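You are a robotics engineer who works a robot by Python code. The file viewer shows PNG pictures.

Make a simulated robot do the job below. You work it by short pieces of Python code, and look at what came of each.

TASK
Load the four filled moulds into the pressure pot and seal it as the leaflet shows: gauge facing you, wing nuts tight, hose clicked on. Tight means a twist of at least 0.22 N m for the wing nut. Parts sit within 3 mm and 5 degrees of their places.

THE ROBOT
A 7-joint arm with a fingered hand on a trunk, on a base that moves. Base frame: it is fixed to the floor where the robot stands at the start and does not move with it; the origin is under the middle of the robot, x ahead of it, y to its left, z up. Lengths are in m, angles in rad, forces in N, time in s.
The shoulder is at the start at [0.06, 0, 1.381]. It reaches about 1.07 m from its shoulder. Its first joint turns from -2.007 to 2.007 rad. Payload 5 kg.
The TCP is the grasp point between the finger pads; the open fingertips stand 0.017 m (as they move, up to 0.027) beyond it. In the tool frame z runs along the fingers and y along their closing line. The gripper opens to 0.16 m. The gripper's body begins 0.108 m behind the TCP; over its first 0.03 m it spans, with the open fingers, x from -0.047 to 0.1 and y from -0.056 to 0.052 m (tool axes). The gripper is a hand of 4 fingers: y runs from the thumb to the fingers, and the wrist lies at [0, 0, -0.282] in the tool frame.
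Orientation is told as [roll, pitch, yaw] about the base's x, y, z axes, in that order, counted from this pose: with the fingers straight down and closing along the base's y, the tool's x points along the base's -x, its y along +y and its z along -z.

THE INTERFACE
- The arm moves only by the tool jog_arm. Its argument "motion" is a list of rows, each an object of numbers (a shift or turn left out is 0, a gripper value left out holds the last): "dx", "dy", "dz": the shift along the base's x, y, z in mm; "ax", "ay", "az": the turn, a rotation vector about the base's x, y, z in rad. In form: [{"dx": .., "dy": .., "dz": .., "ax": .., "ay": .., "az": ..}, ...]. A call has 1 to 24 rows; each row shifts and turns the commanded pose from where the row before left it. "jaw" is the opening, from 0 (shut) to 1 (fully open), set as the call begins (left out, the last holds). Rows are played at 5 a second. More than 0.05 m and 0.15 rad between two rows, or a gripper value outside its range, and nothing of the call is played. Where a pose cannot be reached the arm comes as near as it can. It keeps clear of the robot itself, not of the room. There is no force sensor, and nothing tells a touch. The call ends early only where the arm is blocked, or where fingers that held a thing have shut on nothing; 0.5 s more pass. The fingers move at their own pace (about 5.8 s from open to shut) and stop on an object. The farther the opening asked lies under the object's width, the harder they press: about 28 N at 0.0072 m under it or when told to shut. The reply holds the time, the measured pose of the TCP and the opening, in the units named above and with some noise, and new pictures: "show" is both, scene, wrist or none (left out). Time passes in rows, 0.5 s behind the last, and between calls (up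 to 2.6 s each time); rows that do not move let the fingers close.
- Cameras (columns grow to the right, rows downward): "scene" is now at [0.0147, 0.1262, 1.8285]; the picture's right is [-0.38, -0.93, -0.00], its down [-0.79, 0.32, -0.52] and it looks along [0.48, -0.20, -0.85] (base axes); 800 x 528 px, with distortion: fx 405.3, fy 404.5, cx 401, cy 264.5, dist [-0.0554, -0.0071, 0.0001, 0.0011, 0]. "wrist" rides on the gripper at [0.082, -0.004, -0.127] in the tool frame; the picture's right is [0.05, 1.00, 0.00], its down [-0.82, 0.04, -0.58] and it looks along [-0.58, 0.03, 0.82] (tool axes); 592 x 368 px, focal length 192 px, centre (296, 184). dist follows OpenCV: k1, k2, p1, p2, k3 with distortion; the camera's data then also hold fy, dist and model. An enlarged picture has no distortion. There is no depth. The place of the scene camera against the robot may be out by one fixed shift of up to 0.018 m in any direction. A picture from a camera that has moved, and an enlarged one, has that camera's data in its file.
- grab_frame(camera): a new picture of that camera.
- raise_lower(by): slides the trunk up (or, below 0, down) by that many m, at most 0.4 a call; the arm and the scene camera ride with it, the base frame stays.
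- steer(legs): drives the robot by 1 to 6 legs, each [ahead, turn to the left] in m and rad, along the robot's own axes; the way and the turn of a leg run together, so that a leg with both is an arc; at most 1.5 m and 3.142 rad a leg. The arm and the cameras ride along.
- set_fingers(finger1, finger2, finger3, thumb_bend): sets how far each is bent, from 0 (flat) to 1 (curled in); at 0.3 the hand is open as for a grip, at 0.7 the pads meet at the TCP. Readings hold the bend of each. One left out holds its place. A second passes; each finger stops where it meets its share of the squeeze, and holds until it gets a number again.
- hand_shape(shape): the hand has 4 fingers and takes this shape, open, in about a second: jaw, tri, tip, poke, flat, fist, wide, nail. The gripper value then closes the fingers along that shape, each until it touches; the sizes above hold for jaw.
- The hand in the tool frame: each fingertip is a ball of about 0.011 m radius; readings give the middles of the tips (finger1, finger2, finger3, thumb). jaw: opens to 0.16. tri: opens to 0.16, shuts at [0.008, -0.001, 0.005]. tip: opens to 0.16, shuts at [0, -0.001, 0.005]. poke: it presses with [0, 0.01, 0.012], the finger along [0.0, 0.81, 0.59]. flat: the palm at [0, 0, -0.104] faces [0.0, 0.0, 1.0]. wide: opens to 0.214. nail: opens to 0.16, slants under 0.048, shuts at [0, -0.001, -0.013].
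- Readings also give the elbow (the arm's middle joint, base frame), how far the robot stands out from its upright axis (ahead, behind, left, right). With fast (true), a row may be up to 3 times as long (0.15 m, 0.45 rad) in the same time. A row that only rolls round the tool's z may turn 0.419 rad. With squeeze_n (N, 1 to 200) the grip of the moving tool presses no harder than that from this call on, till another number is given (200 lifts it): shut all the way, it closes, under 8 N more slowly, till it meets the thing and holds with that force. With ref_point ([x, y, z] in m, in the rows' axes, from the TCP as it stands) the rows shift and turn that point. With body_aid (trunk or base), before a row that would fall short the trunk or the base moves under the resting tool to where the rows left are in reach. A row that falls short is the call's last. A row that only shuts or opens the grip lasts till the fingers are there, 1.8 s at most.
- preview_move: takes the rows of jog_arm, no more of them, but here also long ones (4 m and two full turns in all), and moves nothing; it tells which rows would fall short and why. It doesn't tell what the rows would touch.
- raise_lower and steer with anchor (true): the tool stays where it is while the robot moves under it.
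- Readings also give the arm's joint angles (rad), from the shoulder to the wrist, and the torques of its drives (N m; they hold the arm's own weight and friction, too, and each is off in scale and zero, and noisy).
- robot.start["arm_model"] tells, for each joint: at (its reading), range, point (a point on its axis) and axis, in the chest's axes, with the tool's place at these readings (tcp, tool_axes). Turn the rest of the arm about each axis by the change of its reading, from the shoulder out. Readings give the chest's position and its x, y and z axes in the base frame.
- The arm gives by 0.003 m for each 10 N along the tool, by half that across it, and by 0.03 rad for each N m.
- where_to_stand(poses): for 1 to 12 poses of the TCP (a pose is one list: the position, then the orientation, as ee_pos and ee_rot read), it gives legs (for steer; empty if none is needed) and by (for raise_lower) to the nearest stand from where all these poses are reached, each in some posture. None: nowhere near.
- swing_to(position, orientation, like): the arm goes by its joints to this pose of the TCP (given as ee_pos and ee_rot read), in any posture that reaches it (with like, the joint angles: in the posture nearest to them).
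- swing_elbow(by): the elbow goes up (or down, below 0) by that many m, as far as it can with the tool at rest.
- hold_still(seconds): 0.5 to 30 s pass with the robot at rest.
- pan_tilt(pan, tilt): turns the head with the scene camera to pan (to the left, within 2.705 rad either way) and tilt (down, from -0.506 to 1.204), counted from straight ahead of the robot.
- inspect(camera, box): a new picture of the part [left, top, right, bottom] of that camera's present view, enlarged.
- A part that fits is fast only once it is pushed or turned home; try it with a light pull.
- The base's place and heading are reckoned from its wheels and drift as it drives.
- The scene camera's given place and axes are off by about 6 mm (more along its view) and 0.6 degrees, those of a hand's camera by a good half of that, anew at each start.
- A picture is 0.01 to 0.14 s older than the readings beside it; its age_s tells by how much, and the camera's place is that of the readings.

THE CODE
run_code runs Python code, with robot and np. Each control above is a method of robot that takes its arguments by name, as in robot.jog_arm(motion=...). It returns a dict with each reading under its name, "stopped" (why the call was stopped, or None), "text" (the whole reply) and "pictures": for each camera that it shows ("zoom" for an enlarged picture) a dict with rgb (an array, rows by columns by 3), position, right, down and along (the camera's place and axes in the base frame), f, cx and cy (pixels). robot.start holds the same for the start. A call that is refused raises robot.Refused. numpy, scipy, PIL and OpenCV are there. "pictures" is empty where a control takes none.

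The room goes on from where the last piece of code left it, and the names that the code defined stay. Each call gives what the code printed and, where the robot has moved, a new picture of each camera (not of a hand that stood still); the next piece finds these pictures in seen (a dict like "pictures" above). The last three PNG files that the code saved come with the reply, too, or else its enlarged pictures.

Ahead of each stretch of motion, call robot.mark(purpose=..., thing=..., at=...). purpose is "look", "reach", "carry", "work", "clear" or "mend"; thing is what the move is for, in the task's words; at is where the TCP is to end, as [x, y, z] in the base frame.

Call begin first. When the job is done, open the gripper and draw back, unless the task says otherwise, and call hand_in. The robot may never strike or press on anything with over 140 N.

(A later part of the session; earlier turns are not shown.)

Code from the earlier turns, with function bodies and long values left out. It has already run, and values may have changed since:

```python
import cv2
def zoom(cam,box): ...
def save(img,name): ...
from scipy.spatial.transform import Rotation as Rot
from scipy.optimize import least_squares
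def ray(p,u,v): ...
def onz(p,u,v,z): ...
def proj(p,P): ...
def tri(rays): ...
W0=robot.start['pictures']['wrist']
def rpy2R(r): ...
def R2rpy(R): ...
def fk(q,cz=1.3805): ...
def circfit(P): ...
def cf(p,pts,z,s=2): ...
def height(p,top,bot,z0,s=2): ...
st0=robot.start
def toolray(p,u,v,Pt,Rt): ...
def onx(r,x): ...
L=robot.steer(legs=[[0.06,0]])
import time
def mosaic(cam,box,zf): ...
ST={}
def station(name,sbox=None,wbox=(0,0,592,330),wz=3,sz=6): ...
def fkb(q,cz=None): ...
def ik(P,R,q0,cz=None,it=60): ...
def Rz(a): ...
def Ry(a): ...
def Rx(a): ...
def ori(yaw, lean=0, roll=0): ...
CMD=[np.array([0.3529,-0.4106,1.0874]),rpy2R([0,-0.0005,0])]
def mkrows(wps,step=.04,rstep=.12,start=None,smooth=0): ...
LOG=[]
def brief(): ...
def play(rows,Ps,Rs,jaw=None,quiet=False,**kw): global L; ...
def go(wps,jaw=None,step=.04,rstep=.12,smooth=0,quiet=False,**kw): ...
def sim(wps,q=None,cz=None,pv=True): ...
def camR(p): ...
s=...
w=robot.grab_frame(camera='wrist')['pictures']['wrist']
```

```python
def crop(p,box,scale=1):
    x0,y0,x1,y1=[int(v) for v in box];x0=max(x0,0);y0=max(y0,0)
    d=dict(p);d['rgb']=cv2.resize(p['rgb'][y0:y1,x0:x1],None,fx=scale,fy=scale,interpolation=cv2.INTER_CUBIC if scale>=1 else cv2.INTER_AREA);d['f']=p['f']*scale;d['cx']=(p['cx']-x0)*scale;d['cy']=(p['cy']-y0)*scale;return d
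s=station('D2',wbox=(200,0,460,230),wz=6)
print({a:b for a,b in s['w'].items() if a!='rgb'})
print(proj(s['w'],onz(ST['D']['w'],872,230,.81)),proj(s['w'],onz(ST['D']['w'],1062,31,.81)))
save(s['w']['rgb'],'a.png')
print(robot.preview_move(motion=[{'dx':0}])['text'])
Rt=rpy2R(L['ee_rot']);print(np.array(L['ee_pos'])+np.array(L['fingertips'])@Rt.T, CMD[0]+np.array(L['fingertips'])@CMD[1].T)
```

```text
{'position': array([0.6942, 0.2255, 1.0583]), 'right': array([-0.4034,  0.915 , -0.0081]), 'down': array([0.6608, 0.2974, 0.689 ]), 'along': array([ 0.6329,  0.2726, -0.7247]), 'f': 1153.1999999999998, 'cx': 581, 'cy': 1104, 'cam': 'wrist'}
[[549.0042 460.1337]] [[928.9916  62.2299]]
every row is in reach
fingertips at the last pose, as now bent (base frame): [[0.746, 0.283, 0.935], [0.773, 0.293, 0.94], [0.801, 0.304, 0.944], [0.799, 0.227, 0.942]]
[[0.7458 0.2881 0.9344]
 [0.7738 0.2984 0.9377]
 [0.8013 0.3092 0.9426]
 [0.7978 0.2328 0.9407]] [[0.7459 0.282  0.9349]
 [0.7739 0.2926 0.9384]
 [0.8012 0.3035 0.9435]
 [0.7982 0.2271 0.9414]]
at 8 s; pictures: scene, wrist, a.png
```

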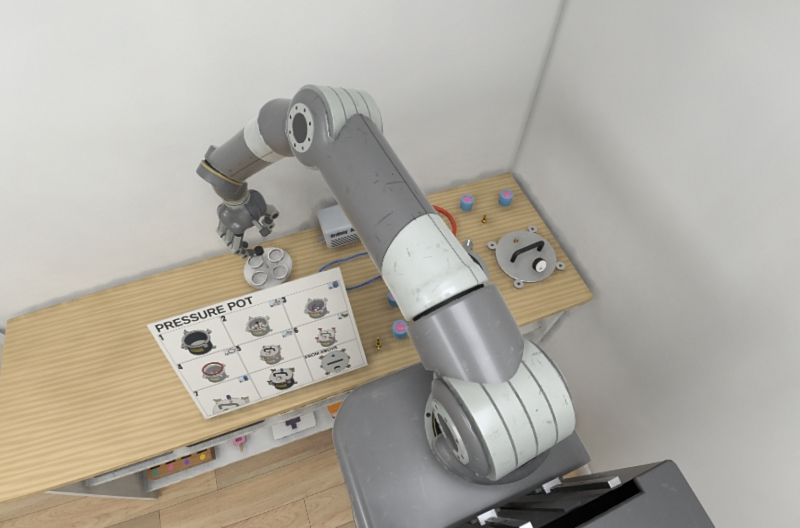

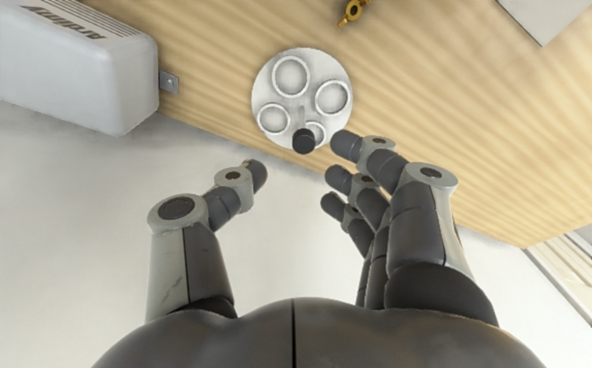

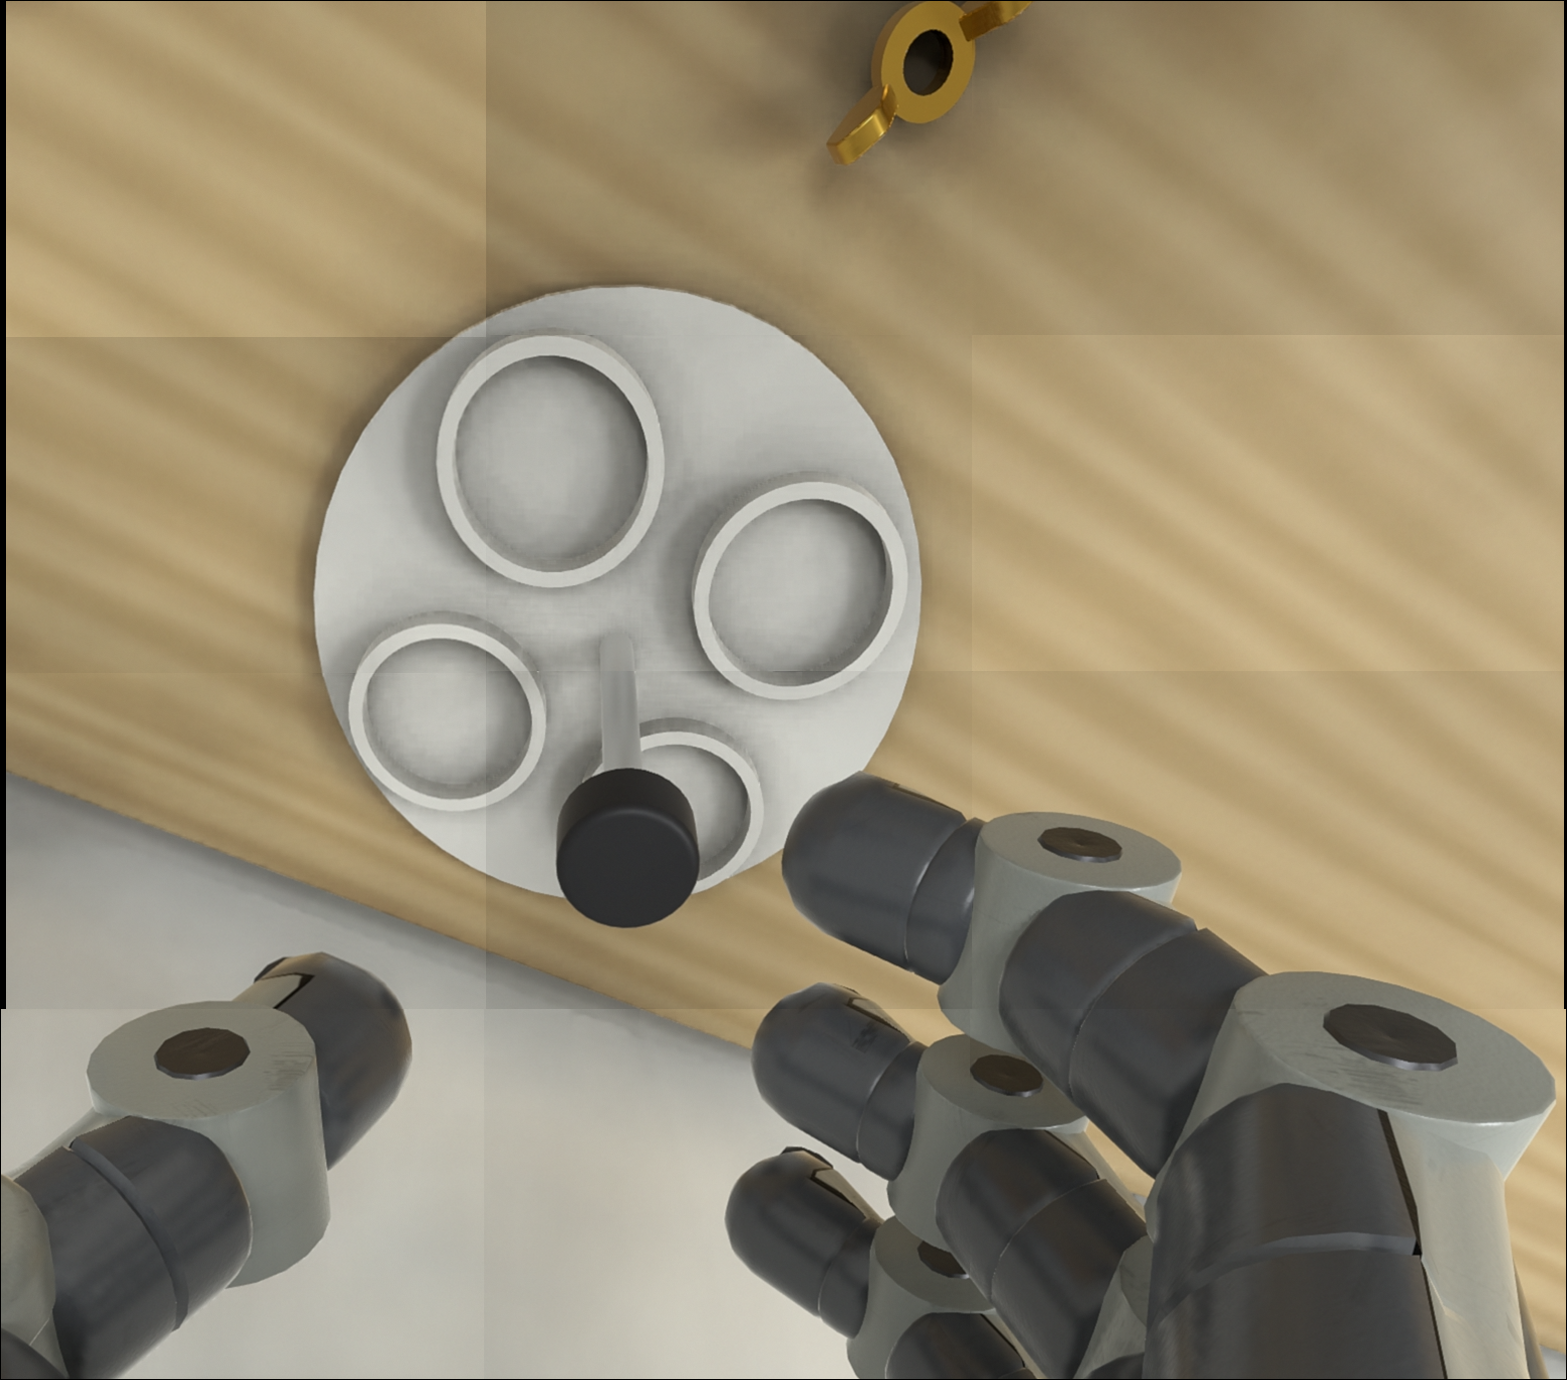

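```python
OBS={} # (station,cam)-> {name:(u,v)}
sc=lambda d,k:{a:(b[0]/k,b[1]/k) for a,b in d.items()}
OBS['A','w']=dict(eFR=(723,444),eFL=(906,443),eBR=(749,587),eBL=(903,586),sFR=(1134,501),sBR=(1070,674),m2=(779,704),m1=(898,724),m4=(1384,468),n1=(876,658),n3=(1446,443),n4=(1529,653),cR=(1131,731),tBR=(720,738))
OBS['A','s']=sc(dict(eBR=(1191,242),eBL=(1029,307),eFL=(1135,461),nip=(1130,279),sBL=(734,346),sBR=(938,283),sFR=(1038,464),sFL=(822,539),m1=(932,124),m2=(1089,105),m3=(645,503),m4=(664,632),n1=(999,203),n2=(627,345),n3=(578,699),cL=(349,283),cR=(587,213),tBR=(1101,16)),.66)
OBS['B','w']=dict(eFL=(564,54),eBR=(377,322),eBL=(615,350),nip=(476,313),sFL=(1240,91),sBL=(1068,479),sBR=(757,425),m2=(451,523),m3=(1166,356),m4=(1289,183),n1=(601,468),n2=(1021,515),n3=(1388,175),cR=(963,625),tBR=(414,587))
OBS['B','s']=dict(eBL=(982,583),nip=(1134,541),sBL=(534,642),sBR=(846,546),sFR=(997,822),sFL=(667,935),m2=(1072,277),m3=(400,881),m4=(429,1076),n2=(372,640),cR=(311,440),tBR=(1088,142))
OBS['C','w']=dict(m1=(47,133),n2=(762,135),n4=(1385,322),rFL=(1310,456))
OBS['C','s']=dict(sBL=(1088,765),m3=(954,1004),n2=(926,763),cR=(866,563),cL=(505,667),knob=(126,731),rFL=(129,906),rFR=(256,865),rBR=(231,765))
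OBS['D','w']=dict(n4=(1062,31),cL=(506,251),rFR=(872,234),rFL=(997,297),rBR=(821,361),knob=(911,435))
OBS['D','s']=dict(cL=(878,549),knob=(498,612),rFL=(501,787),rFR=(628,746),rBR=(603,646))
HOBS={('A','w'):dict(f1p=(1363,536),f1d=(1301,440),tp=(505,628),td=(518,521)),('A','s'):sc(dict(f1p=(1386,405),f1d=(1330,445),f2p=(1349,351),f2d=(1295,397),f3p=(1320,302),f3d=(1268,352)),.66),
('B','w'):dict(f1p=(1386,544),f1d=(1264,437),tp=(449,648),td=(570,525)),('B','s'):dict(f1p=(708,556),f1d=(684,619),f2p=(664,493),f2d=(643,557),f3p=(621,431),f3d=(603,498),tp=(1010,340)),
('C','w'):dict(f1p=(1343,530),f1d=(1196,429),f2d=(1152,544),tp=(483,635),td=(643,526)),('C','s'):dict(f1p=(603,530),f1d=(621,578),tp=(859,320)),
('D','w'):dict(f1p=(1292,517),f1d=(1138,422),f2d=(1100,537),tp=(528,621),td=(698,526)),('D','s'):dict(f1p=(371,628),f1d=(418,654),tp=(600,410),td=(574,476))}
# silhouettes of finger tips in D2
SIL={0:[(800,808),(786,836),(782,862),(792,892),(815,917)],1:[(775,1000),(756,1028),(751,1058),(760,1087),(780,1111)],2:[(748,1168),(730,1192),(726,1220),(734,1246)],3:[(358,968),(385,988),(405,1016),(411,1045),(404,1072)]}
def mean_tc():
    ts=[];rs=[]
    for Lr,w in [(st0,W0)]+[(ST['A']['L'],ST['A']['w'])]+[(l['L'],l['w']) for l in LOG]:
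        Rt=rpy2R(Lr['ee_rot']);ts.append(Rt.T@(w['position']-np.array(Lr['ee_pos'])));rs.append(Rt.T@camR(w))
    return np.mean(ts,0),Rot.from_matrix(rs).mean().as_matrix(),np.std(ts,0)
TC,RC,sd=mean_tc();print(TC,sd)
def toolpose(w):
    Rt=camR(w)@RC.T;return np.array(w['position'])-Rt@TC,Rt
def corr(p,c,n=None):
    R=camR(p);t=np.array(p['position'])+R@c[:3];R=R@Rot.from_rotvec(c[3:6]).as_matrix()
    if n is not None: t=t+n[:3];R=Rot.from_rotvec(n[3:]).as_matrix()@R
    d=dict(p);d.update(position=t,right=R[:,0],down=R[:,1],along=R[:,2],f=p['f']*(1+c[6]));
    if 'fy' in p:d['fy']=p['fy']*(1+c[6])
    return d
class PS:
    def __init__(s): s.i={};s.x=[]
    def add(s,k,v):
        v=np.atleast_1d(v).astype(float);s.i[k]=slice(len(s.x),len(s.x)+len(v));s.x+=list(v)
    def un(s,x): return {k:x[i] for k,i in s.i.items()}
ps=PS();ps.add('cw',np.zeros(7));ps.add('cs',np.zeros(7));ps.add('rt',[.011,.012]);ps.add('hx',[.0425,.042,.014,.013])
for v in OBS: ps.add(v,np.zeros(6))
names=sorted({n for o in OBS.values() for n in o if sum(n in oo for oo in OBS.values())>1})
for n in names: ps.add(n,tri([ray(ST[a][b],*o[n]) for (a,b),o in OBS.items() if n in o])[0])
for a in 'ABCD': ps.add('h'+a,[.07,-.06,.075,-.02,-.07,-.06,-.07,-.02])
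def res(x,verbose=False):
    X=ps.un(x);r=[X['cw']/[.004,.004,.005,.006,.006,.006,.003],X['cs']/[.012,.012,.014,.01,.01,.01,.003],(X['rt']-[.011,.012])/.001]
    for (a,b),o in OBS.items():
        p=corr(ST[a][b],X['c'+b],X[a,b]);r.append(X[a,b]/([.0004]*3+[.0004]*3))
        ns=[n for n in o if n in names];e=proj(p,[X[n] for n in ns])-np.array([o[n] for n in ns])-.5;r.append(e.ravel())
        Pt,Rt=toolpose(corr(ST[a]['w'],np.zeros(7),X[a,'w']));h=X['h'+a];hx=X['hx'];H={'tp':[hx[2],*h[4:6]],'td':[hx[3],*h[6:8]]}
        for i in range(3): H['f%dp'%(i+1)]=[hx[0]-.03*i,*h[0:2]];H['f%dd'%(i+1)]=[hx[1]-.03*i,*h[2:4]]
        ho=HOBS[a,b];e2=proj(p,Pt+np.array([H[n] for n in ho])@Rt.T)-np.array(list(ho.values()))-.5;r.append(e2.ravel()/1.5)
        if verbose: print(a,b,np.abs(e).max().round(1),np.abs(e2).max().round(1),X[a,b])
    p=corr(ST['D2']['w'],X['cw']);Pt,Rt=toolpose(ST['D2']['w'])
    tips=np.array([[.03,.0347,.0061],[0,.0347,.0061],[-.03,.0347,.0061],[0,-.0365,.0038]])
    for i,pts in SIL.items():
        e=[np.linalg.norm(np.cross(Pt+Rt@tips[i]-ray(p,*uv)[0],ray(p,*uv)[1]))-X['rt'][i//3] for uv in pts];r.append(np.array(e)/.0007)
        if verbose: print(i,np.array(e))
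    return np.concatenate(r)
sol=least_squares(res,np.array(ps.x),x_scale=.001,loss='soft_l1');X=ps.un(sol.x);res(sol.x,True)
SD=ps.un(np.sqrt(np.diag(np.linalg.inv(sol.jac.T@sol.jac))))
for k in X:
    if isinstance(k,str):print(k,X[k],SD[k])
```

```text
[ 0.0813 -0.0049 -0.1271] [0.0006 0.0005 0.0011]
A w 2.0 0.5 [ 0.0001  0.0001  0.0001 -0.     -0.      0.    ]
A s 1.6 9.3 [-0.0001 -0.0002  0.0001 -0.0001  0.     -0.    ]
B w 3.5 0.6 [ 0.     -0.     -0.      0.0001 -0.     -0.0001]
B s 1.7 2.1 [ 0.0002  0.0002 -0.0001  0.     -0.0002  0.    ]
C w 1.0 0.4 [ 0.0001 -0.0003  0.     -0.0001 -0.     -0.    ]
C s 0.9 0.8 [-0.     -0.0001  0.     -0.      0.0001 -0.0001]
D w 0.9 1.2 [-0.0002  0.0002 -0.      0.      0.0001  0.    ]
D s 0.7 1.6 [-0.      0.0001 -0.0001  0.0001  0.      0.0001]
0 [-0.0002  0.      0.0002 -0.0001 -0.0005]
1 [ 0.      0.0001  0.0002 -0.     -0.0002]
2 [-0.0003  0.0001  0.0002  0.0001]
3 [-0.0003 -0.0002  0.0002  0.0004 -0.    ]
cw [-0.0006 -0.0022 -0.0055 -0.0002  0.0055  0.0087 -0.0013] [0.0008 0.0006 0.0028 0.0032 0.0024 0.0026 0.0028]
cs [-0.0019  0.0067  0.0081 -0.008  -0.0063 -0.0037  0.0005] [0.0029 0.0041 0.0034 0.0041 0.0026 0.0014 0.0026]
rt [0.0108 0.0122] [0.0007 0.0007]
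hx [0.0401 0.0392 0.0127 0.0107] [0.0016 0.0015 0.0019 0.0036]
cL [0.829  0.1009 0.785 ] [0.0022 0.0012 0.0028]
cR [ 0.8237 -0.0946  0.7838] [0.0025 0.0012 0.0032]
eBL [ 0.6121 -0.3808  0.7836] [0.0023 0.0014 0.0034]
eBR [ 0.618  -0.5277  0.786 ] [0.0024 0.0017 0.0035]
eFL [ 0.4636 -0.3878  0.7847] [0.0021 0.0013 0.003 ]
knob [0.7861 0.2745 0.8861] [0.0025 0.0013 0.0035]
m1 [ 0.7821 -0.3772  0.8137] [0.0023 0.0014 0.003 ]
m2 [ 0.7515 -0.5035  0.8154] [0.0027 0.0017 0.0037]
m3 [ 0.5484 -0.0383  0.8169] [0.0019 0.0011 0.0028]
m4 [ 0.4549 -0.0156  0.8161] [0.0017 0.0011 0.0028]
n1 [ 0.7066 -0.4031  0.7881] [0.0027 0.0015 0.0036]
n2 [ 0.6917 -0.0786  0.7893] [0.0021 0.0011 0.0028]
n3 [0.4424 0.0516 0.7888] [0.0018 0.0012 0.0029]
n4 [0.6711 0.2816 0.7915] [0.0018 0.0012 0.0029]
nip [ 0.597  -0.4559  0.8005] [0.0036 0.0038 0.0068]
rBR [0.8189 0.2445 0.7908] [0.0028 0.0012 0.004 ]
rFL [0.7574 0.3079 0.7914] [0.002  0.0013 0.0027]
rFR [0.7561 0.2456 0.7928] [0.002  0.0012 0.0029]
sBL [ 0.583  -0.116   0.9256] [0.0018 0.0009 0.0027]
sBR [ 0.5792 -0.2643  0.924 ] [0.0019 0.001  0.0028]
sFL [ 0.4347 -0.1118  0.9247] [0.0016 0.001  0.0027]
sFR [ 0.4314 -0.2603  0.9241] [0.0017 0.001  0.0027]
tBR [ 0.8622 -0.5866  0.7778] [0.0033 0.0022 0.0043]
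hA [ 0.0714 -0.0563  0.0858 -0.0174 -0.0698 -0.0538 -0.0872 -0.016 ] [0.0009 0.0025 0.0009 0.0026 0.0012 0.0028 0.0036 0.0056]
hB [ 0.0733 -0.0587  0.0778 -0.0169 -0.0765 -0.0591 -0.0749 -0.0169] [0.0009 0.0025 0.0008 0.0025 0.0013 0.0027 0.0031 0.0055]
hC [ 0.0691 -0.0549  0.0642 -0.0141 -0.0726 -0.0557 -0.0584 -0.0163] [0.0009 0.0025 0.0008 0.0025 0.0012 0.0028 0.0024 0.0055]
hD [ 0.0629 -0.0515  0.0522 -0.0118 -0.0667 -0.0519 -0.0459 -0.0156] [0.0008 0.0025 0.0008 0.0025 0.0012 0.0028 0.0018 0.0056]
at 8 s; pictures: none, as the robot has not moved
```

```python
from scipy.ndimage import map_coordinates,gaussian_filter
def circ(c,r,n=40,R=None):
    t=np.linspace(0,2*np.pi,n,endpoint=False);P=np.c_[r*np.cos(t),r*np.sin(t),0*t]
    return np.array(c)+(P if R is None else P@R.T)
_sm={}
def edges(p,P,w=3,thr=5,closed=True):
    k=id(p['rgb'])
    if k not in _sm:
        if len(_sm)>30:_sm.clear()
        _sm[k]=(p['rgb'],cv2.GaussianBlur(p['rgb'].astype(np.float32),(0,0),.7))
    im=_sm[k][1];U=proj(p,P);T=(np.roll(U,-1,0)-np.roll(U,1,0)) if closed else np.gradient(U,axis=0);T/=np.linalg.norm(T,axis=1)[:,None];N=np.c_[T[:,1],-T[:,0]]
    s=np.arange(-w-.5,w+.51,.25);prof=0
    for o in(-1,0,1):
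        Q=U[:,None]+s[None,:,None]*N[:,None]+o*T[:,None]-.5
        prof=prof+np.stack([map_coordinates(im[...,c],[Q[...,1],Q[...,0]],order=1,mode='nearest') for c in range(3)],-1)/3
    g=np.linalg.norm(prof[:,4:]-prof[:,:-4],axis=-1);s=s[2:-2];j=g.argmax(1);gm=g.max(1)
    wt=np.clip(g-.7*gm[:,None],0,None)*(np.abs(s[None]-s[j][:,None])<1.5);off=(wt*s).sum(1)/(wt.sum(1)+1e-9)
    ok=(gm>thr)&(j>0)&(j<len(s)-1)&(U[:,0]>8)&(U[:,1]>8)&(U[:,0]<im.shape[1]-8)&(U[:,1]<im.shape[0]-8)
    return ok,U+off[:,None]*N,N
def draw(p,curves,col=(0,255,0),im=None,dots=False):
    im=p['rgb'].copy() if im is None else im
    for P in curves:
        U=proj(p,P)-.5
        if dots or len(U)==1:
            for u in U: cv2.circle(im,tuple((u*16).astype(int).tolist()),20,col,-1,cv2.LINE_AA,4)
        else: cv2.polylines(im,[(U*16).astype(np.int32)],True,col,1,cv2.LINE_AA,4)
    return im
DIR=dict(BL=np.pi/4,FL=3*np.pi/4,FR=-3*np.pi/4,BR=-np.pi/4)
def at(o,k,R,z): a=o[2]+DIR[k];return np.array([o[0]+R*np.cos(a),o[1]+R*np.sin(a),z])
G=dict(cw=X['cw'],cs=X['cs'],rt=X['rt'],hx=X['hx'],zt=[.778],pot=[.507,-.188,-.026],potd=[.076,.119,.0922,.115,.005,.079],stud=[.105,.1465,.015,.116],lid=[.541,-.458,.045],lidd=[.092,.008,.0045,.008,.013],md=[.02,.0135,.037],nd=[.0043,.008,.011],gask=[.746,-.222],gd=[.08,.091,.006],rack=[.7875,.276,-.025],rd=[.0436,.0207,.024,.013,.072,.005,.107])
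for n in ['m1','m2','m3','m4','n1','n2','n3','n4','tBR']:G[n]=X[n][:2]
for n in ['cL','cR','hA','hB','hC','hD']:G[n]=X[n]
for v in OBS:G[v]=X[v]
G={k:np.array(v,float) for k,v in G.items()}
HOBS['A','s'].pop('f1d',None)
def points(G):
    z=G['zt'][0];P={'cL':G['cL'],'cR':np.r_[G['cR'][:2],G['cL'][2]],'tBR':np.r_[G['tBR'],z],'knob':np.r_[G['rack'][:2],z+G['rd'][6]]}
    for k in DIR: P['s'+k]=at(G['pot'],k,G['stud'][0],z+G['stud'][1]);P['e'+k]=at(G['lid'],k,G['stud'][0],z+G['lidd'][3]);P['r'+k]=at(G['rack'],k,G['rd'][0],z+G['rd'][3])
    for i in '1234': P['m'+i]=np.r_[G['m'+i],z+G['md'][2]];P['n'+i]=np.r_[G['n'+i],z+G['nd'][2]]
    return P
def circles(G):
    z=G['zt'][0];P=points(G);C={};pd=G['potd'];c=G['pot'][:2]
    C['pin']=circ([*c,z+pd[1]],pd[0],90);C['pfl']=circ([*c,z+pd[3]],pd[2],90);C['pfloor']=circ([*c,z+pd[4]],pd[0],60)
    C['lid']=circ([*G['lid'][:2],z+G['lidd'][1]],G['lidd'][0],60)
    C['gi']=circ([*G['gask'],z+G['gd'][2]],G['gd'][0],80);C['go']=circ([*G['gask'],z+G['gd'][2]],G['gd'][1],80)
    C['rack']=circ([*G['rack'][:2],z+G['rd'][5]],G['rd'][4],60)
    for k in DIR:
        C['e'+k]=circ(P['e'+k],G['lidd'][2],16);C['eo'+k]=circ(P['e'+k],G['lidd'][4],24);C['r'+k]=circ(P['r'+k],G['rd'][1],30);C['ro'+k]=circ(P['r'+k],G['rd'][2],30)
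    for i in '1234': C['mo'+i]=circ(P['m'+i],G['md'][0],30);C['m'+i]=circ(P['m'+i],G['md'][1],24);C['n'+i]=circ(P['n'+i],G['nd'][0],16)
    return C
VIS={}
for v,o in OBS.items():
    l=[]
    for n in o:
        if n[0]=='e':l+=[n,'eo'+n[1:]]
        if n[0]=='r':l+=[n,'ro'+n[1:]]
        if n[0]=='m':l+=['mo'+n[1:]]
        if n[0]=='n' and n!='nip':l+=[n]
    VIS[v]=l
VIS['A','w']+=['pin','pfl','lid','gi','go'];VIS['A','s']+=['pin','pfl','lid','gi','go','rack','pfloor']+[a+k for a in('r','ro') for k in DIR]
VIS['B','w']+=['pin','pfl','lid','gi','go','pfloor'];VIS['B','s']+=['pin','pfl','pfloor'];VIS['C','w']+=['gi','go'];VIS['C','s']+=['gi','go','rack'];VIS['D','w']+=['rack'];VIS['D','s']+=['rack']
def view(G,a,b): return corr(ST[a][b],G['c'+b],G.get((a,b)))
p=view(G,'A','s');print(cf(p,[(658,240),(772,147),(888,240),(700,312)],.784,.66),cf(p,[(673,240),(772,157),(873,240),(775,319)],.784,.66))
save(draw(p,[circles(G)[n] for n in VIS['A','s']])[:1000,800:2100],'a.png')
```

```text
(array([ 0.7465, -0.2231]), np.float64(0.0915), np.float64(0.0003)) (array([ 0.7482, -0.2239]), np.float64(0.0794), np.float64(0.0))
at 8 s; pictures: a.png
```

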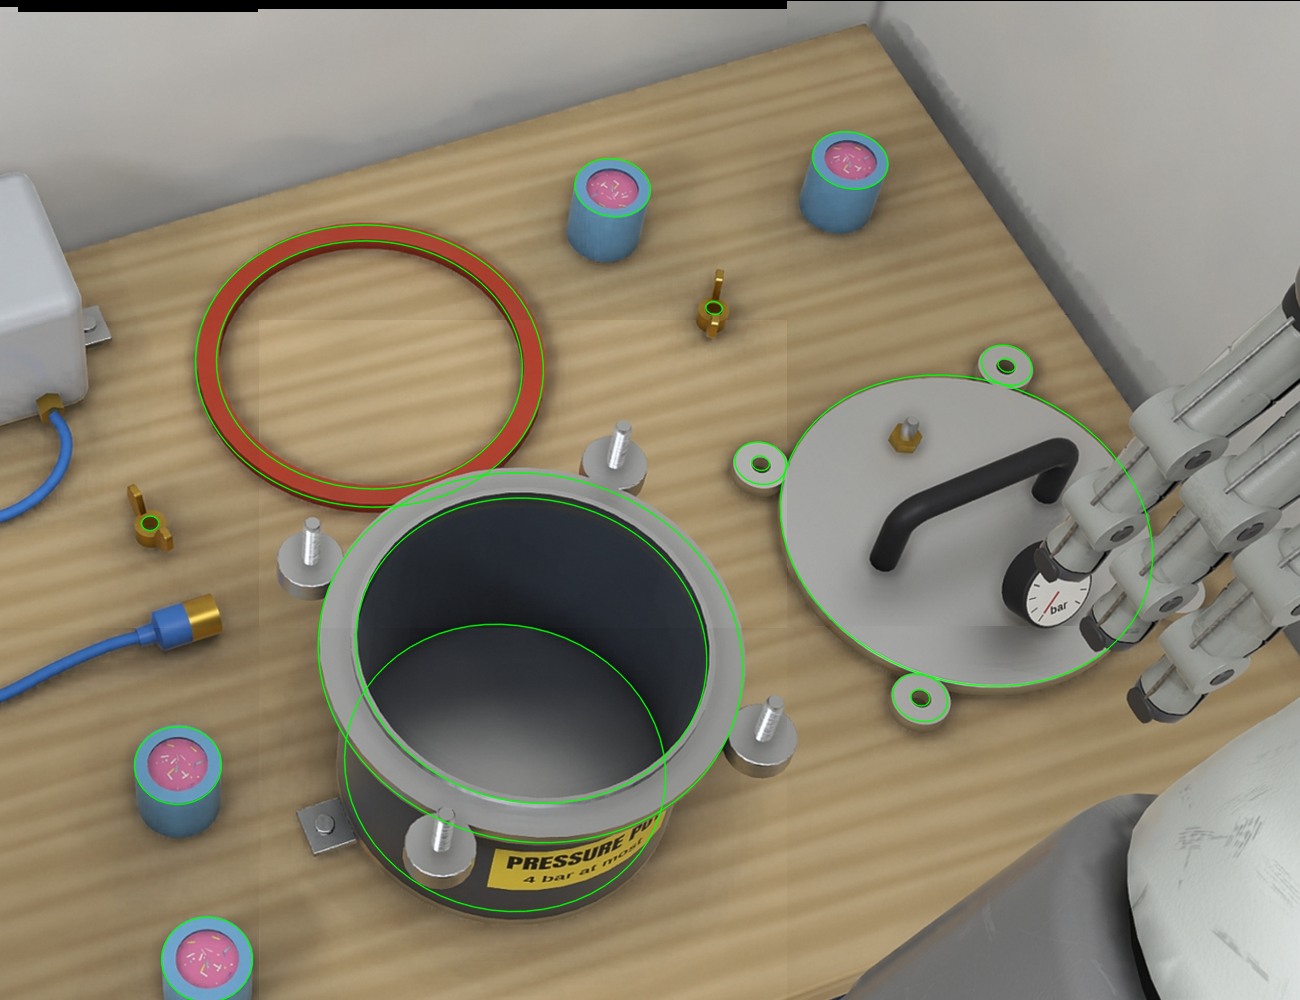

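```python
G['potd'][1]=.1225;G['potd'][3]=.118
G0={k:v.copy() for k,v in G.items()}
def solve(G,keys,fun,**kw):
    ps=PS()
    for k in keys: ps.add(k,G[k])
    def f(x): H=dict(G);H.update(ps.un(x));return fun(H)
    sol=least_squares(f,np.array(ps.x),x_scale=.001,diff_step=None,**kw);H=dict(G);H.update({k:v.copy() for k,v in ps.un(sol.x).items()})
    return H,ps.un(np.sqrt(np.abs(np.diag(np.linalg.pinv(sol.jac.T@sol.jac)))))
def getE(G,w):
    C=circles(G);E={}
    for v,l in VIS.items():
        p=view(G,*v);E[v]=[(n,)+edges(p,C[n],w,3 if n=='pfloor' else 6) for n in l]
    return E
def resG(G,E,verbose=False):
    r=[G['cw']/[.004,.004,.005,.006,.006,.006,.001],G['cs']/[.012,.012,.014,.01,.01,.01,.001],(G['rt']-[.011,.012])/.0003]
    for k in('potd','stud','lidd','md','nd','gd','rd','cR'): r.append((G[k]-G0[k])/.003)
    r.append([(G['md'][2]-.037)/.0007])
    P=points(G);C=circles(G)
    for (a,b),o in OBS.items():
        p=view(G,a,b);r.append(G[a,b]/([.0004]*3+[.0003]*3))
        ns=[n for n in o if n in P];e=proj(p,[P[n] for n in ns])-np.array([o[n] for n in ns])-.5;r.append(e.ravel()/1.5)
        Pt,Rt=toolpose(corr(ST[a]['w'],np.zeros(7),G[a,'w']));h=G['h'+a];hx=G['hx'];H={'tp':[hx[2],*h[4:6]],'td':[hx[3],*h[6:8]]}
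        for i in range(3): H['f%dp'%(i+1)]=[hx[0]-.03*i,*h[0:2]];H['f%dd'%(i+1)]=[hx[1]-.03*i,*h[2:4]]
        ho=HOBS[a,b];e2=proj(p,Pt+np.array([H[n] for n in ho])@Rt.T)-np.array(list(ho.values()))-.5;r.append(e2.ravel()/1.5)
        ee=np.concatenate([((proj(p,C[n][ok])-U[ok])*N[ok]).sum(1) for n,ok,U,N in E[a,b]]);r.append(ee/.6)
        if verbose: print(a,b,np.abs(e).max().round(1),np.abs(e2).max().round(1),len(ee),np.median(np.abs(ee)).round(2),G[a,b])
    p=corr(ST['D2']['w'],G['cw']);Pt,Rt=toolpose(ST['D2']['w'])
    tips=np.array([[.03,.0347,.0061],[0,.0347,.0061],[-.03,.0347,.0061],[0,-.0365,.0038]])
    for i,pts in SIL.items():
        r.append(np.array([np.linalg.norm(np.cross(Pt+Rt@tips[i]-p['position'],ray(p,*uv)[1]))-G['rt'][i//3] for uv in pts])/.0007)
    return np.concatenate(r)
t=time.time()
for w in (3,2):
    E=getE(G,w);G,SD=solve(G,list(G),lambda H:resG(H,E),loss='cauchy',max_nfev=15)
resG(G,E,True);print(time.time()-t)
for k in G:
    if isinstance(k,str):print(k,G[k],SD[k])
save(draw(view(G,'B','w'),[circles(G)[n] for n in VIS['B','w']]+[[points(G)['s'+k]] for k in DIR]),'a.png')
```

```text
A w 2.8 0.4 575 0.13 [-0.0001  0.0008  0.001   0.0001 -0.0015  0.0001]
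A s 1.9 10.0 962 0.1 [-0.     -0.0001 -0.     -0.     -0.     -0.    ]
B w 4.3 0.5 674 0.11 [ 0.0005  0.      0.0001  0.0018  0.     -0.0003]
B s 1.8 3.1 334 0.12 [ 0.0002  0.      0.0001  0.     -0.0001  0.0003]
C w 2.6 0.2 220 0.09 [ 0.0002 -0.0004 -0.0001 -0.0001 -0.0001  0.0013]
C s 3.1 0.4 403 0.08 [-0.0003 -0.      0.0001 -0.0001  0.0001 -0.0002]
D w 1.4 1.0 246 0.08 [-0.0004  0.     -0.0002 -0.      0.0001 -0.    ]
D s 2.7 1.0 231 0.08 [ 0.0001  0.0001 -0.0001  0.0001  0.      0.    ]
19.63455033302307
cw [-0.0006 -0.0023 -0.0062 -0.0007  0.004   0.0052 -0.0001] [0.0004 0.0004 0.0019 0.0004 0.0009 0.0011 0.0005]
cs [-0.0005  0.0089  0.0106 -0.005  -0.007  -0.0061 -0.0003] [0.0012 0.0007 0.0019 0.0004 0.0008 0.0012 0.0009]
rt [0.0109 0.012 ] [0.0003 0.0003]
hx [0.0408 0.0399 0.0129 0.0103] [0.0011 0.0011 0.0015 0.0031]
zt [0.7803] [0.0019]
pot [ 0.5075 -0.1886 -0.0254] [0.0012 0.0006 0.0028]
potd [0.0757 0.1232 0.0918 0.1192 0.0056 0.079 ] [0.0001 0.0007 0.0001 0.0007 0.0007 0.003 ]
stud [0.1045 0.1461 0.015  0.116 ] [0.0001 0.0008 0.003  0.003 ]
lid [ 0.5422 -0.4578  0.0506] [0.0013 0.0007 0.0014]
lidd [0.0915 0.0066 0.0046 0.0072 0.014 ] [0.0001 0.0007 0.     0.0007 0.    ]
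md [0.02   0.0135 0.0373] [0.     0.003  0.0007]
nd [0.0042 0.008  0.0094] [0.     0.003  0.0007]
gask [ 0.7469 -0.2232] [0.0013 0.0006]
gd [0.0793 0.0908 0.0072] [0.0001 0.0001 0.0007]
rack [ 0.7879  0.2751 -0.023 ] [0.0014 0.0008 0.0015]
rd [0.0438 0.0206 0.024  0.0122 0.0719 0.0041 0.1031] [0.0001 0.     0.     0.0007 0.0001 0.0007 0.0012]
m1 [ 0.7822 -0.3762] [0.0014 0.0007]
m2 [ 0.753  -0.5032] [0.0015 0.0008]
m3 [ 0.5491 -0.039 ] [0.0012 0.0006]
m4 [ 0.4554 -0.0168] [0.0011 0.0006]
n1 [ 0.7079 -0.4031] [0.0014 0.0007]
n2 [ 0.6926 -0.0793] [0.0013 0.0006]
n3 [0.4427 0.0504] [0.0011 0.0006]
n4 [0.671  0.2806] [0.0013 0.0007]
tBR [ 0.8637 -0.586 ] [0.0018 0.0012]
cL [0.8291 0.1002 0.7859] [0.0016 0.0009 0.002 ]
cR [ 0.8238 -0.0949  0.7838] [0.0016 0.0008 0.003 ]
hA [ 0.0707 -0.0572  0.0848 -0.0184 -0.0699 -0.0545 -0.088  -0.016 ] [0.0005 0.0017 0.0008 0.002  0.0009 0.002  0.0032 0.0048]
hB [ 0.0729 -0.0592  0.0771 -0.0177 -0.0766 -0.0598 -0.0756 -0.0168] [0.0005 0.0017 0.0005 0.0017 0.001  0.0019 0.0027 0.0047]
hC [ 0.0686 -0.0555  0.0637 -0.0149 -0.0727 -0.0564 -0.059  -0.016 ] [0.0005 0.0017 0.0005 0.0018 0.0009 0.002  0.0021 0.0047]
hD [ 0.0624 -0.0522  0.0517 -0.0127 -0.0668 -0.0525 -0.0464 -0.0152] [0.0005 0.0017 0.0005 0.0018 0.0009 0.002  0.0015 0.0048]
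at 8 s; pictures: a.png
```

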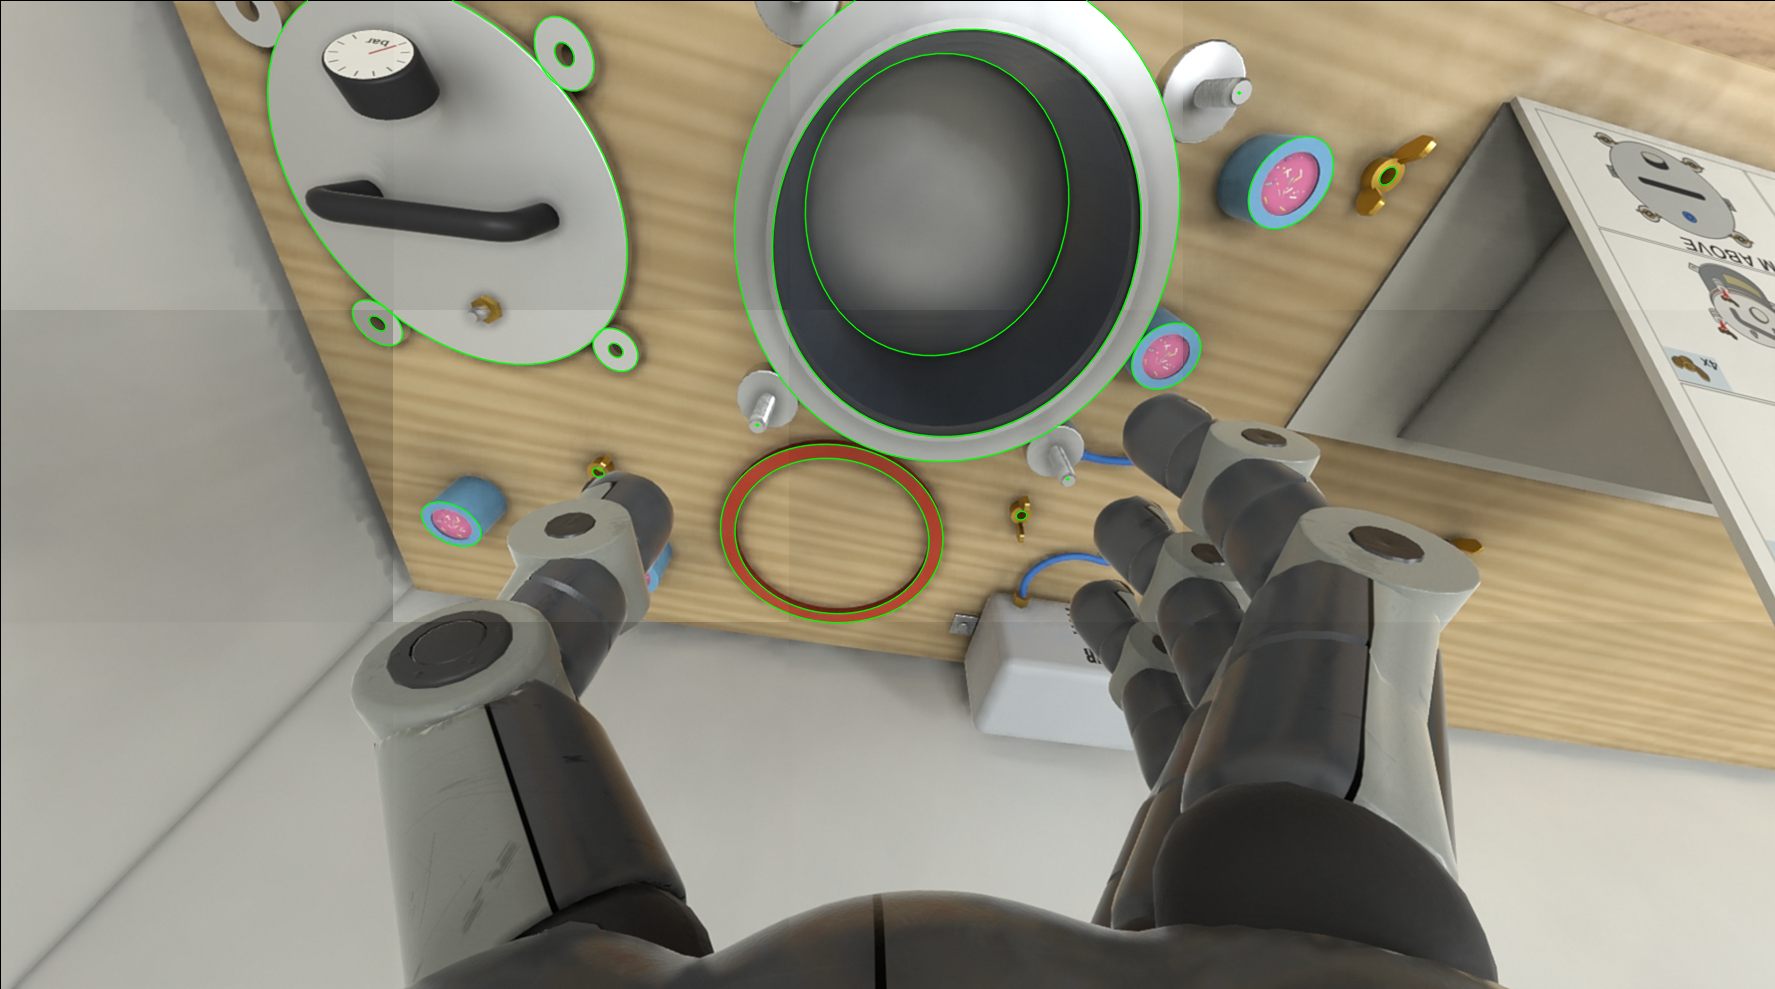

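```python
L=robot.set_fingers(finger1=0,finger3=1,thumb_bend=0);brief()
s=station('E',sbox=(190,160,323,280))
save(s['w']['rgb'],'a.png');save(s['s']['rgb'],'b.png')
```

```text
t 9.0 stop None pos [0.7848, 0.2655, 0.9446] rot [0.004, -0.149, 0.366] w 0.1564 | cmd [0.785 0.26  0.945] [-0.   -0.15  0.37]
  q [-0.093, 1.274, 0.513, 1.183, -0.976, 0.829, -1.351] tau [0.15, -32.03, 11.84, -6.55, 0.34, -0.4, 0.23] elbow [0.4972, 0.0542, 1.4586] chest 1.381
  tips [[0.0306, 0.0875, 0.0021], [-0.0004, 0.0344, 0.0067], [-0.0303, -0.0088, -0.0116], [-0.0004, -0.082, 0.0034]] [0.32, 0.58, 0.8, 0.4]
at 9 s; pictures: scene, wrist, a.png, b.png
```

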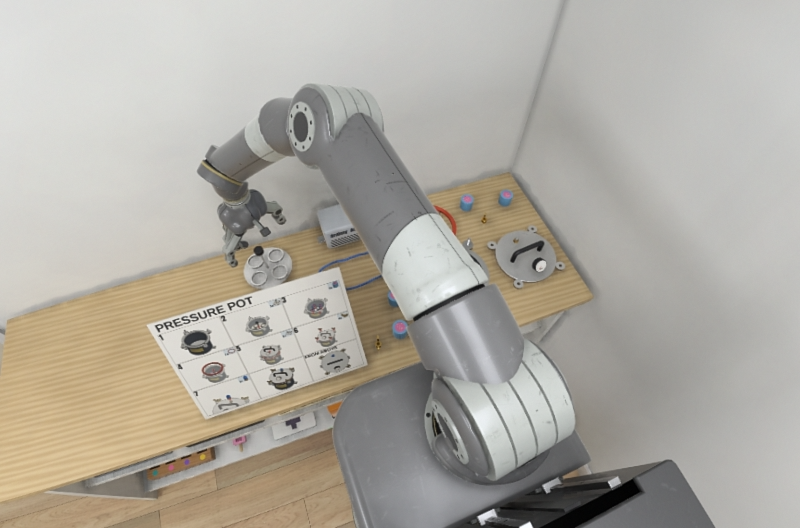

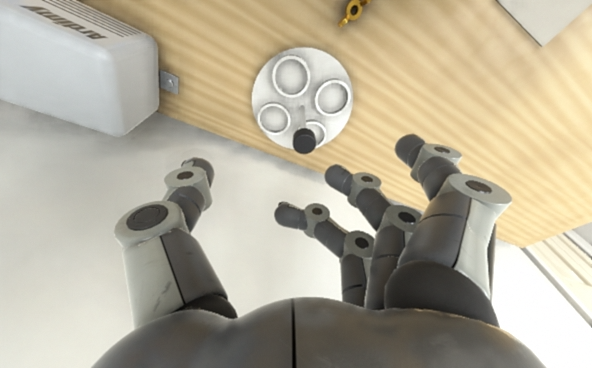

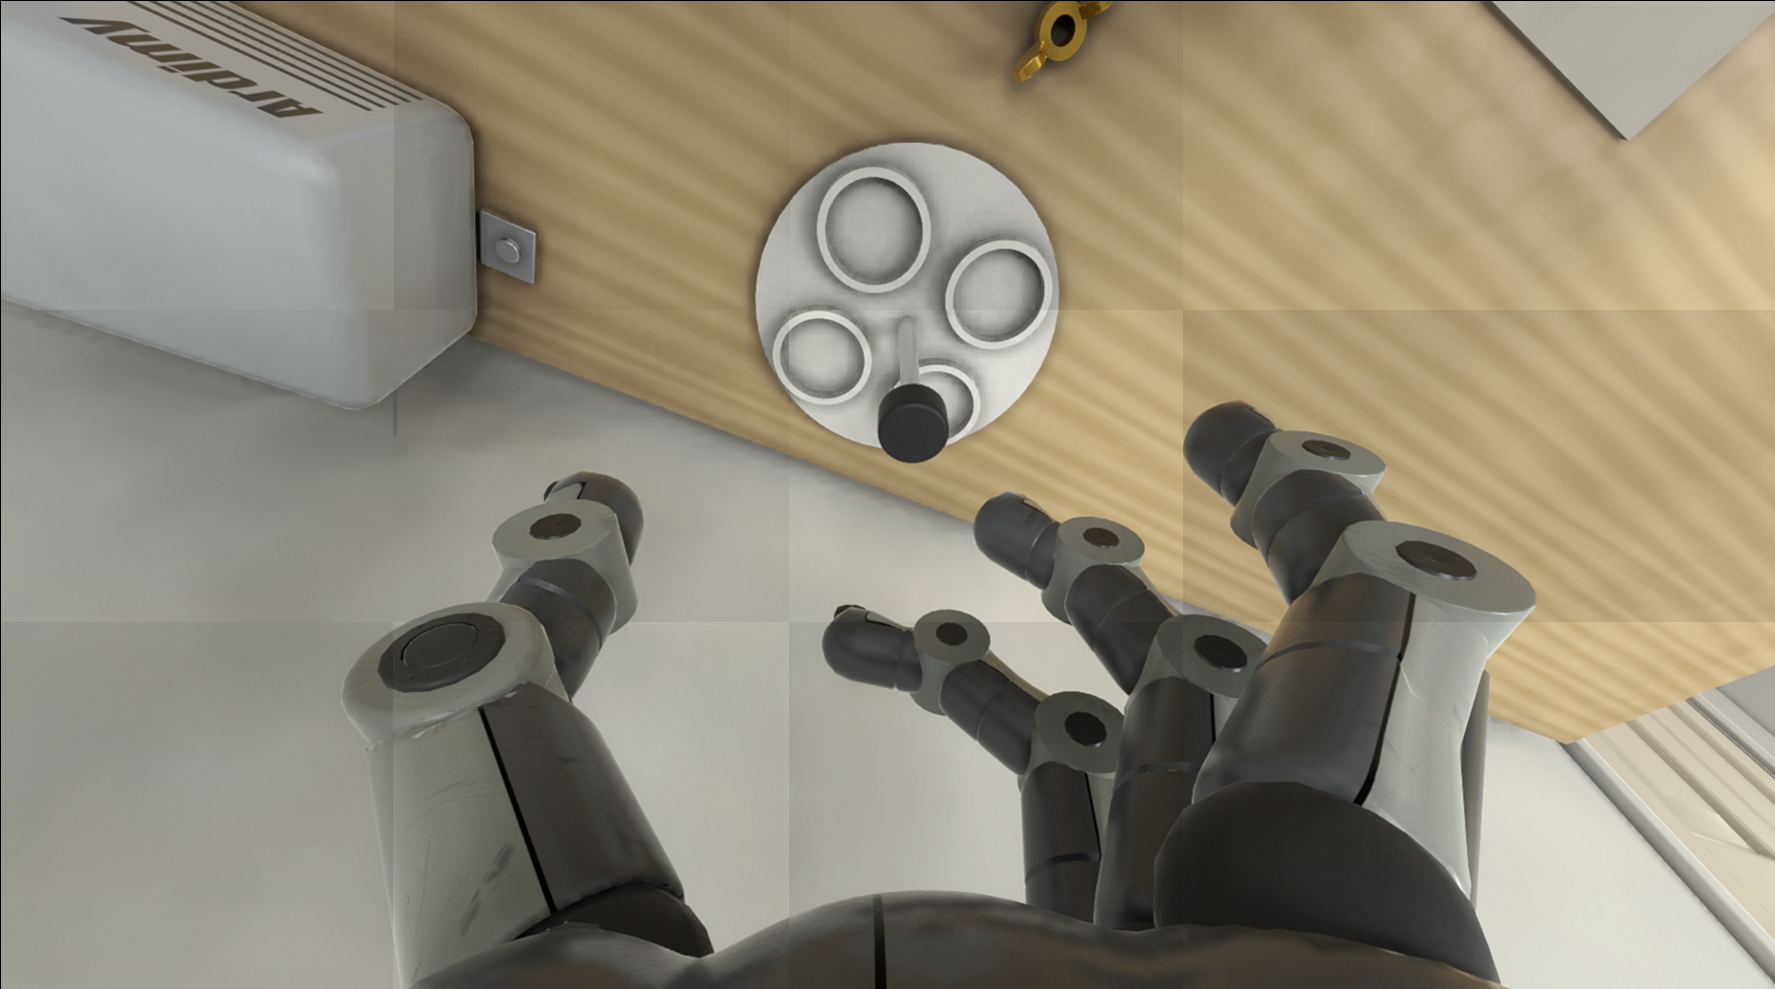

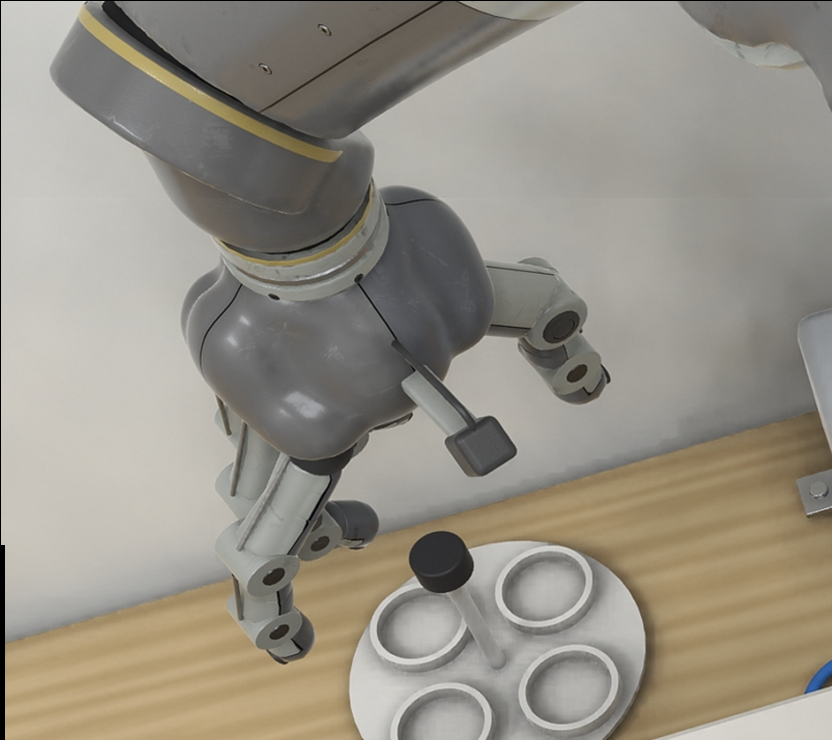

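```python
L=robot.hand_shape(shape='flat');brief()
s=station('F',sbox=(190,160,323,280))
save(s['w']['rgb'],'a.png');save(s['s']['rgb'],'b.png')
```

```text
t 9.9 stop None pos [0.7848, 0.2655, 0.9446] rot [0.004, -0.149, 0.366] w 0.0 | cmd [0.785 0.26  0.945] [-0.   -0.15  0.37]
  q [-0.093, 1.274, 0.515, 1.183, -0.976, 0.829, -1.351] tau [-0.37, -33.27, 12.26, -5.9, 0.44, -0.49, 0.34] elbow [0.4972, 0.0542, 1.4586] chest 1.381
  tips [[0.0305, 0.0192, 0.0199], [0.0003, 0.0358, 0.0202], [-0.0295, 0.0111, 0.0167], [0.0001, 0.02, 0.005]] [0.61, 0.53, 0.65, 0.23]
at 10 s; pictures: scene, wrist, a.png, b.png
```

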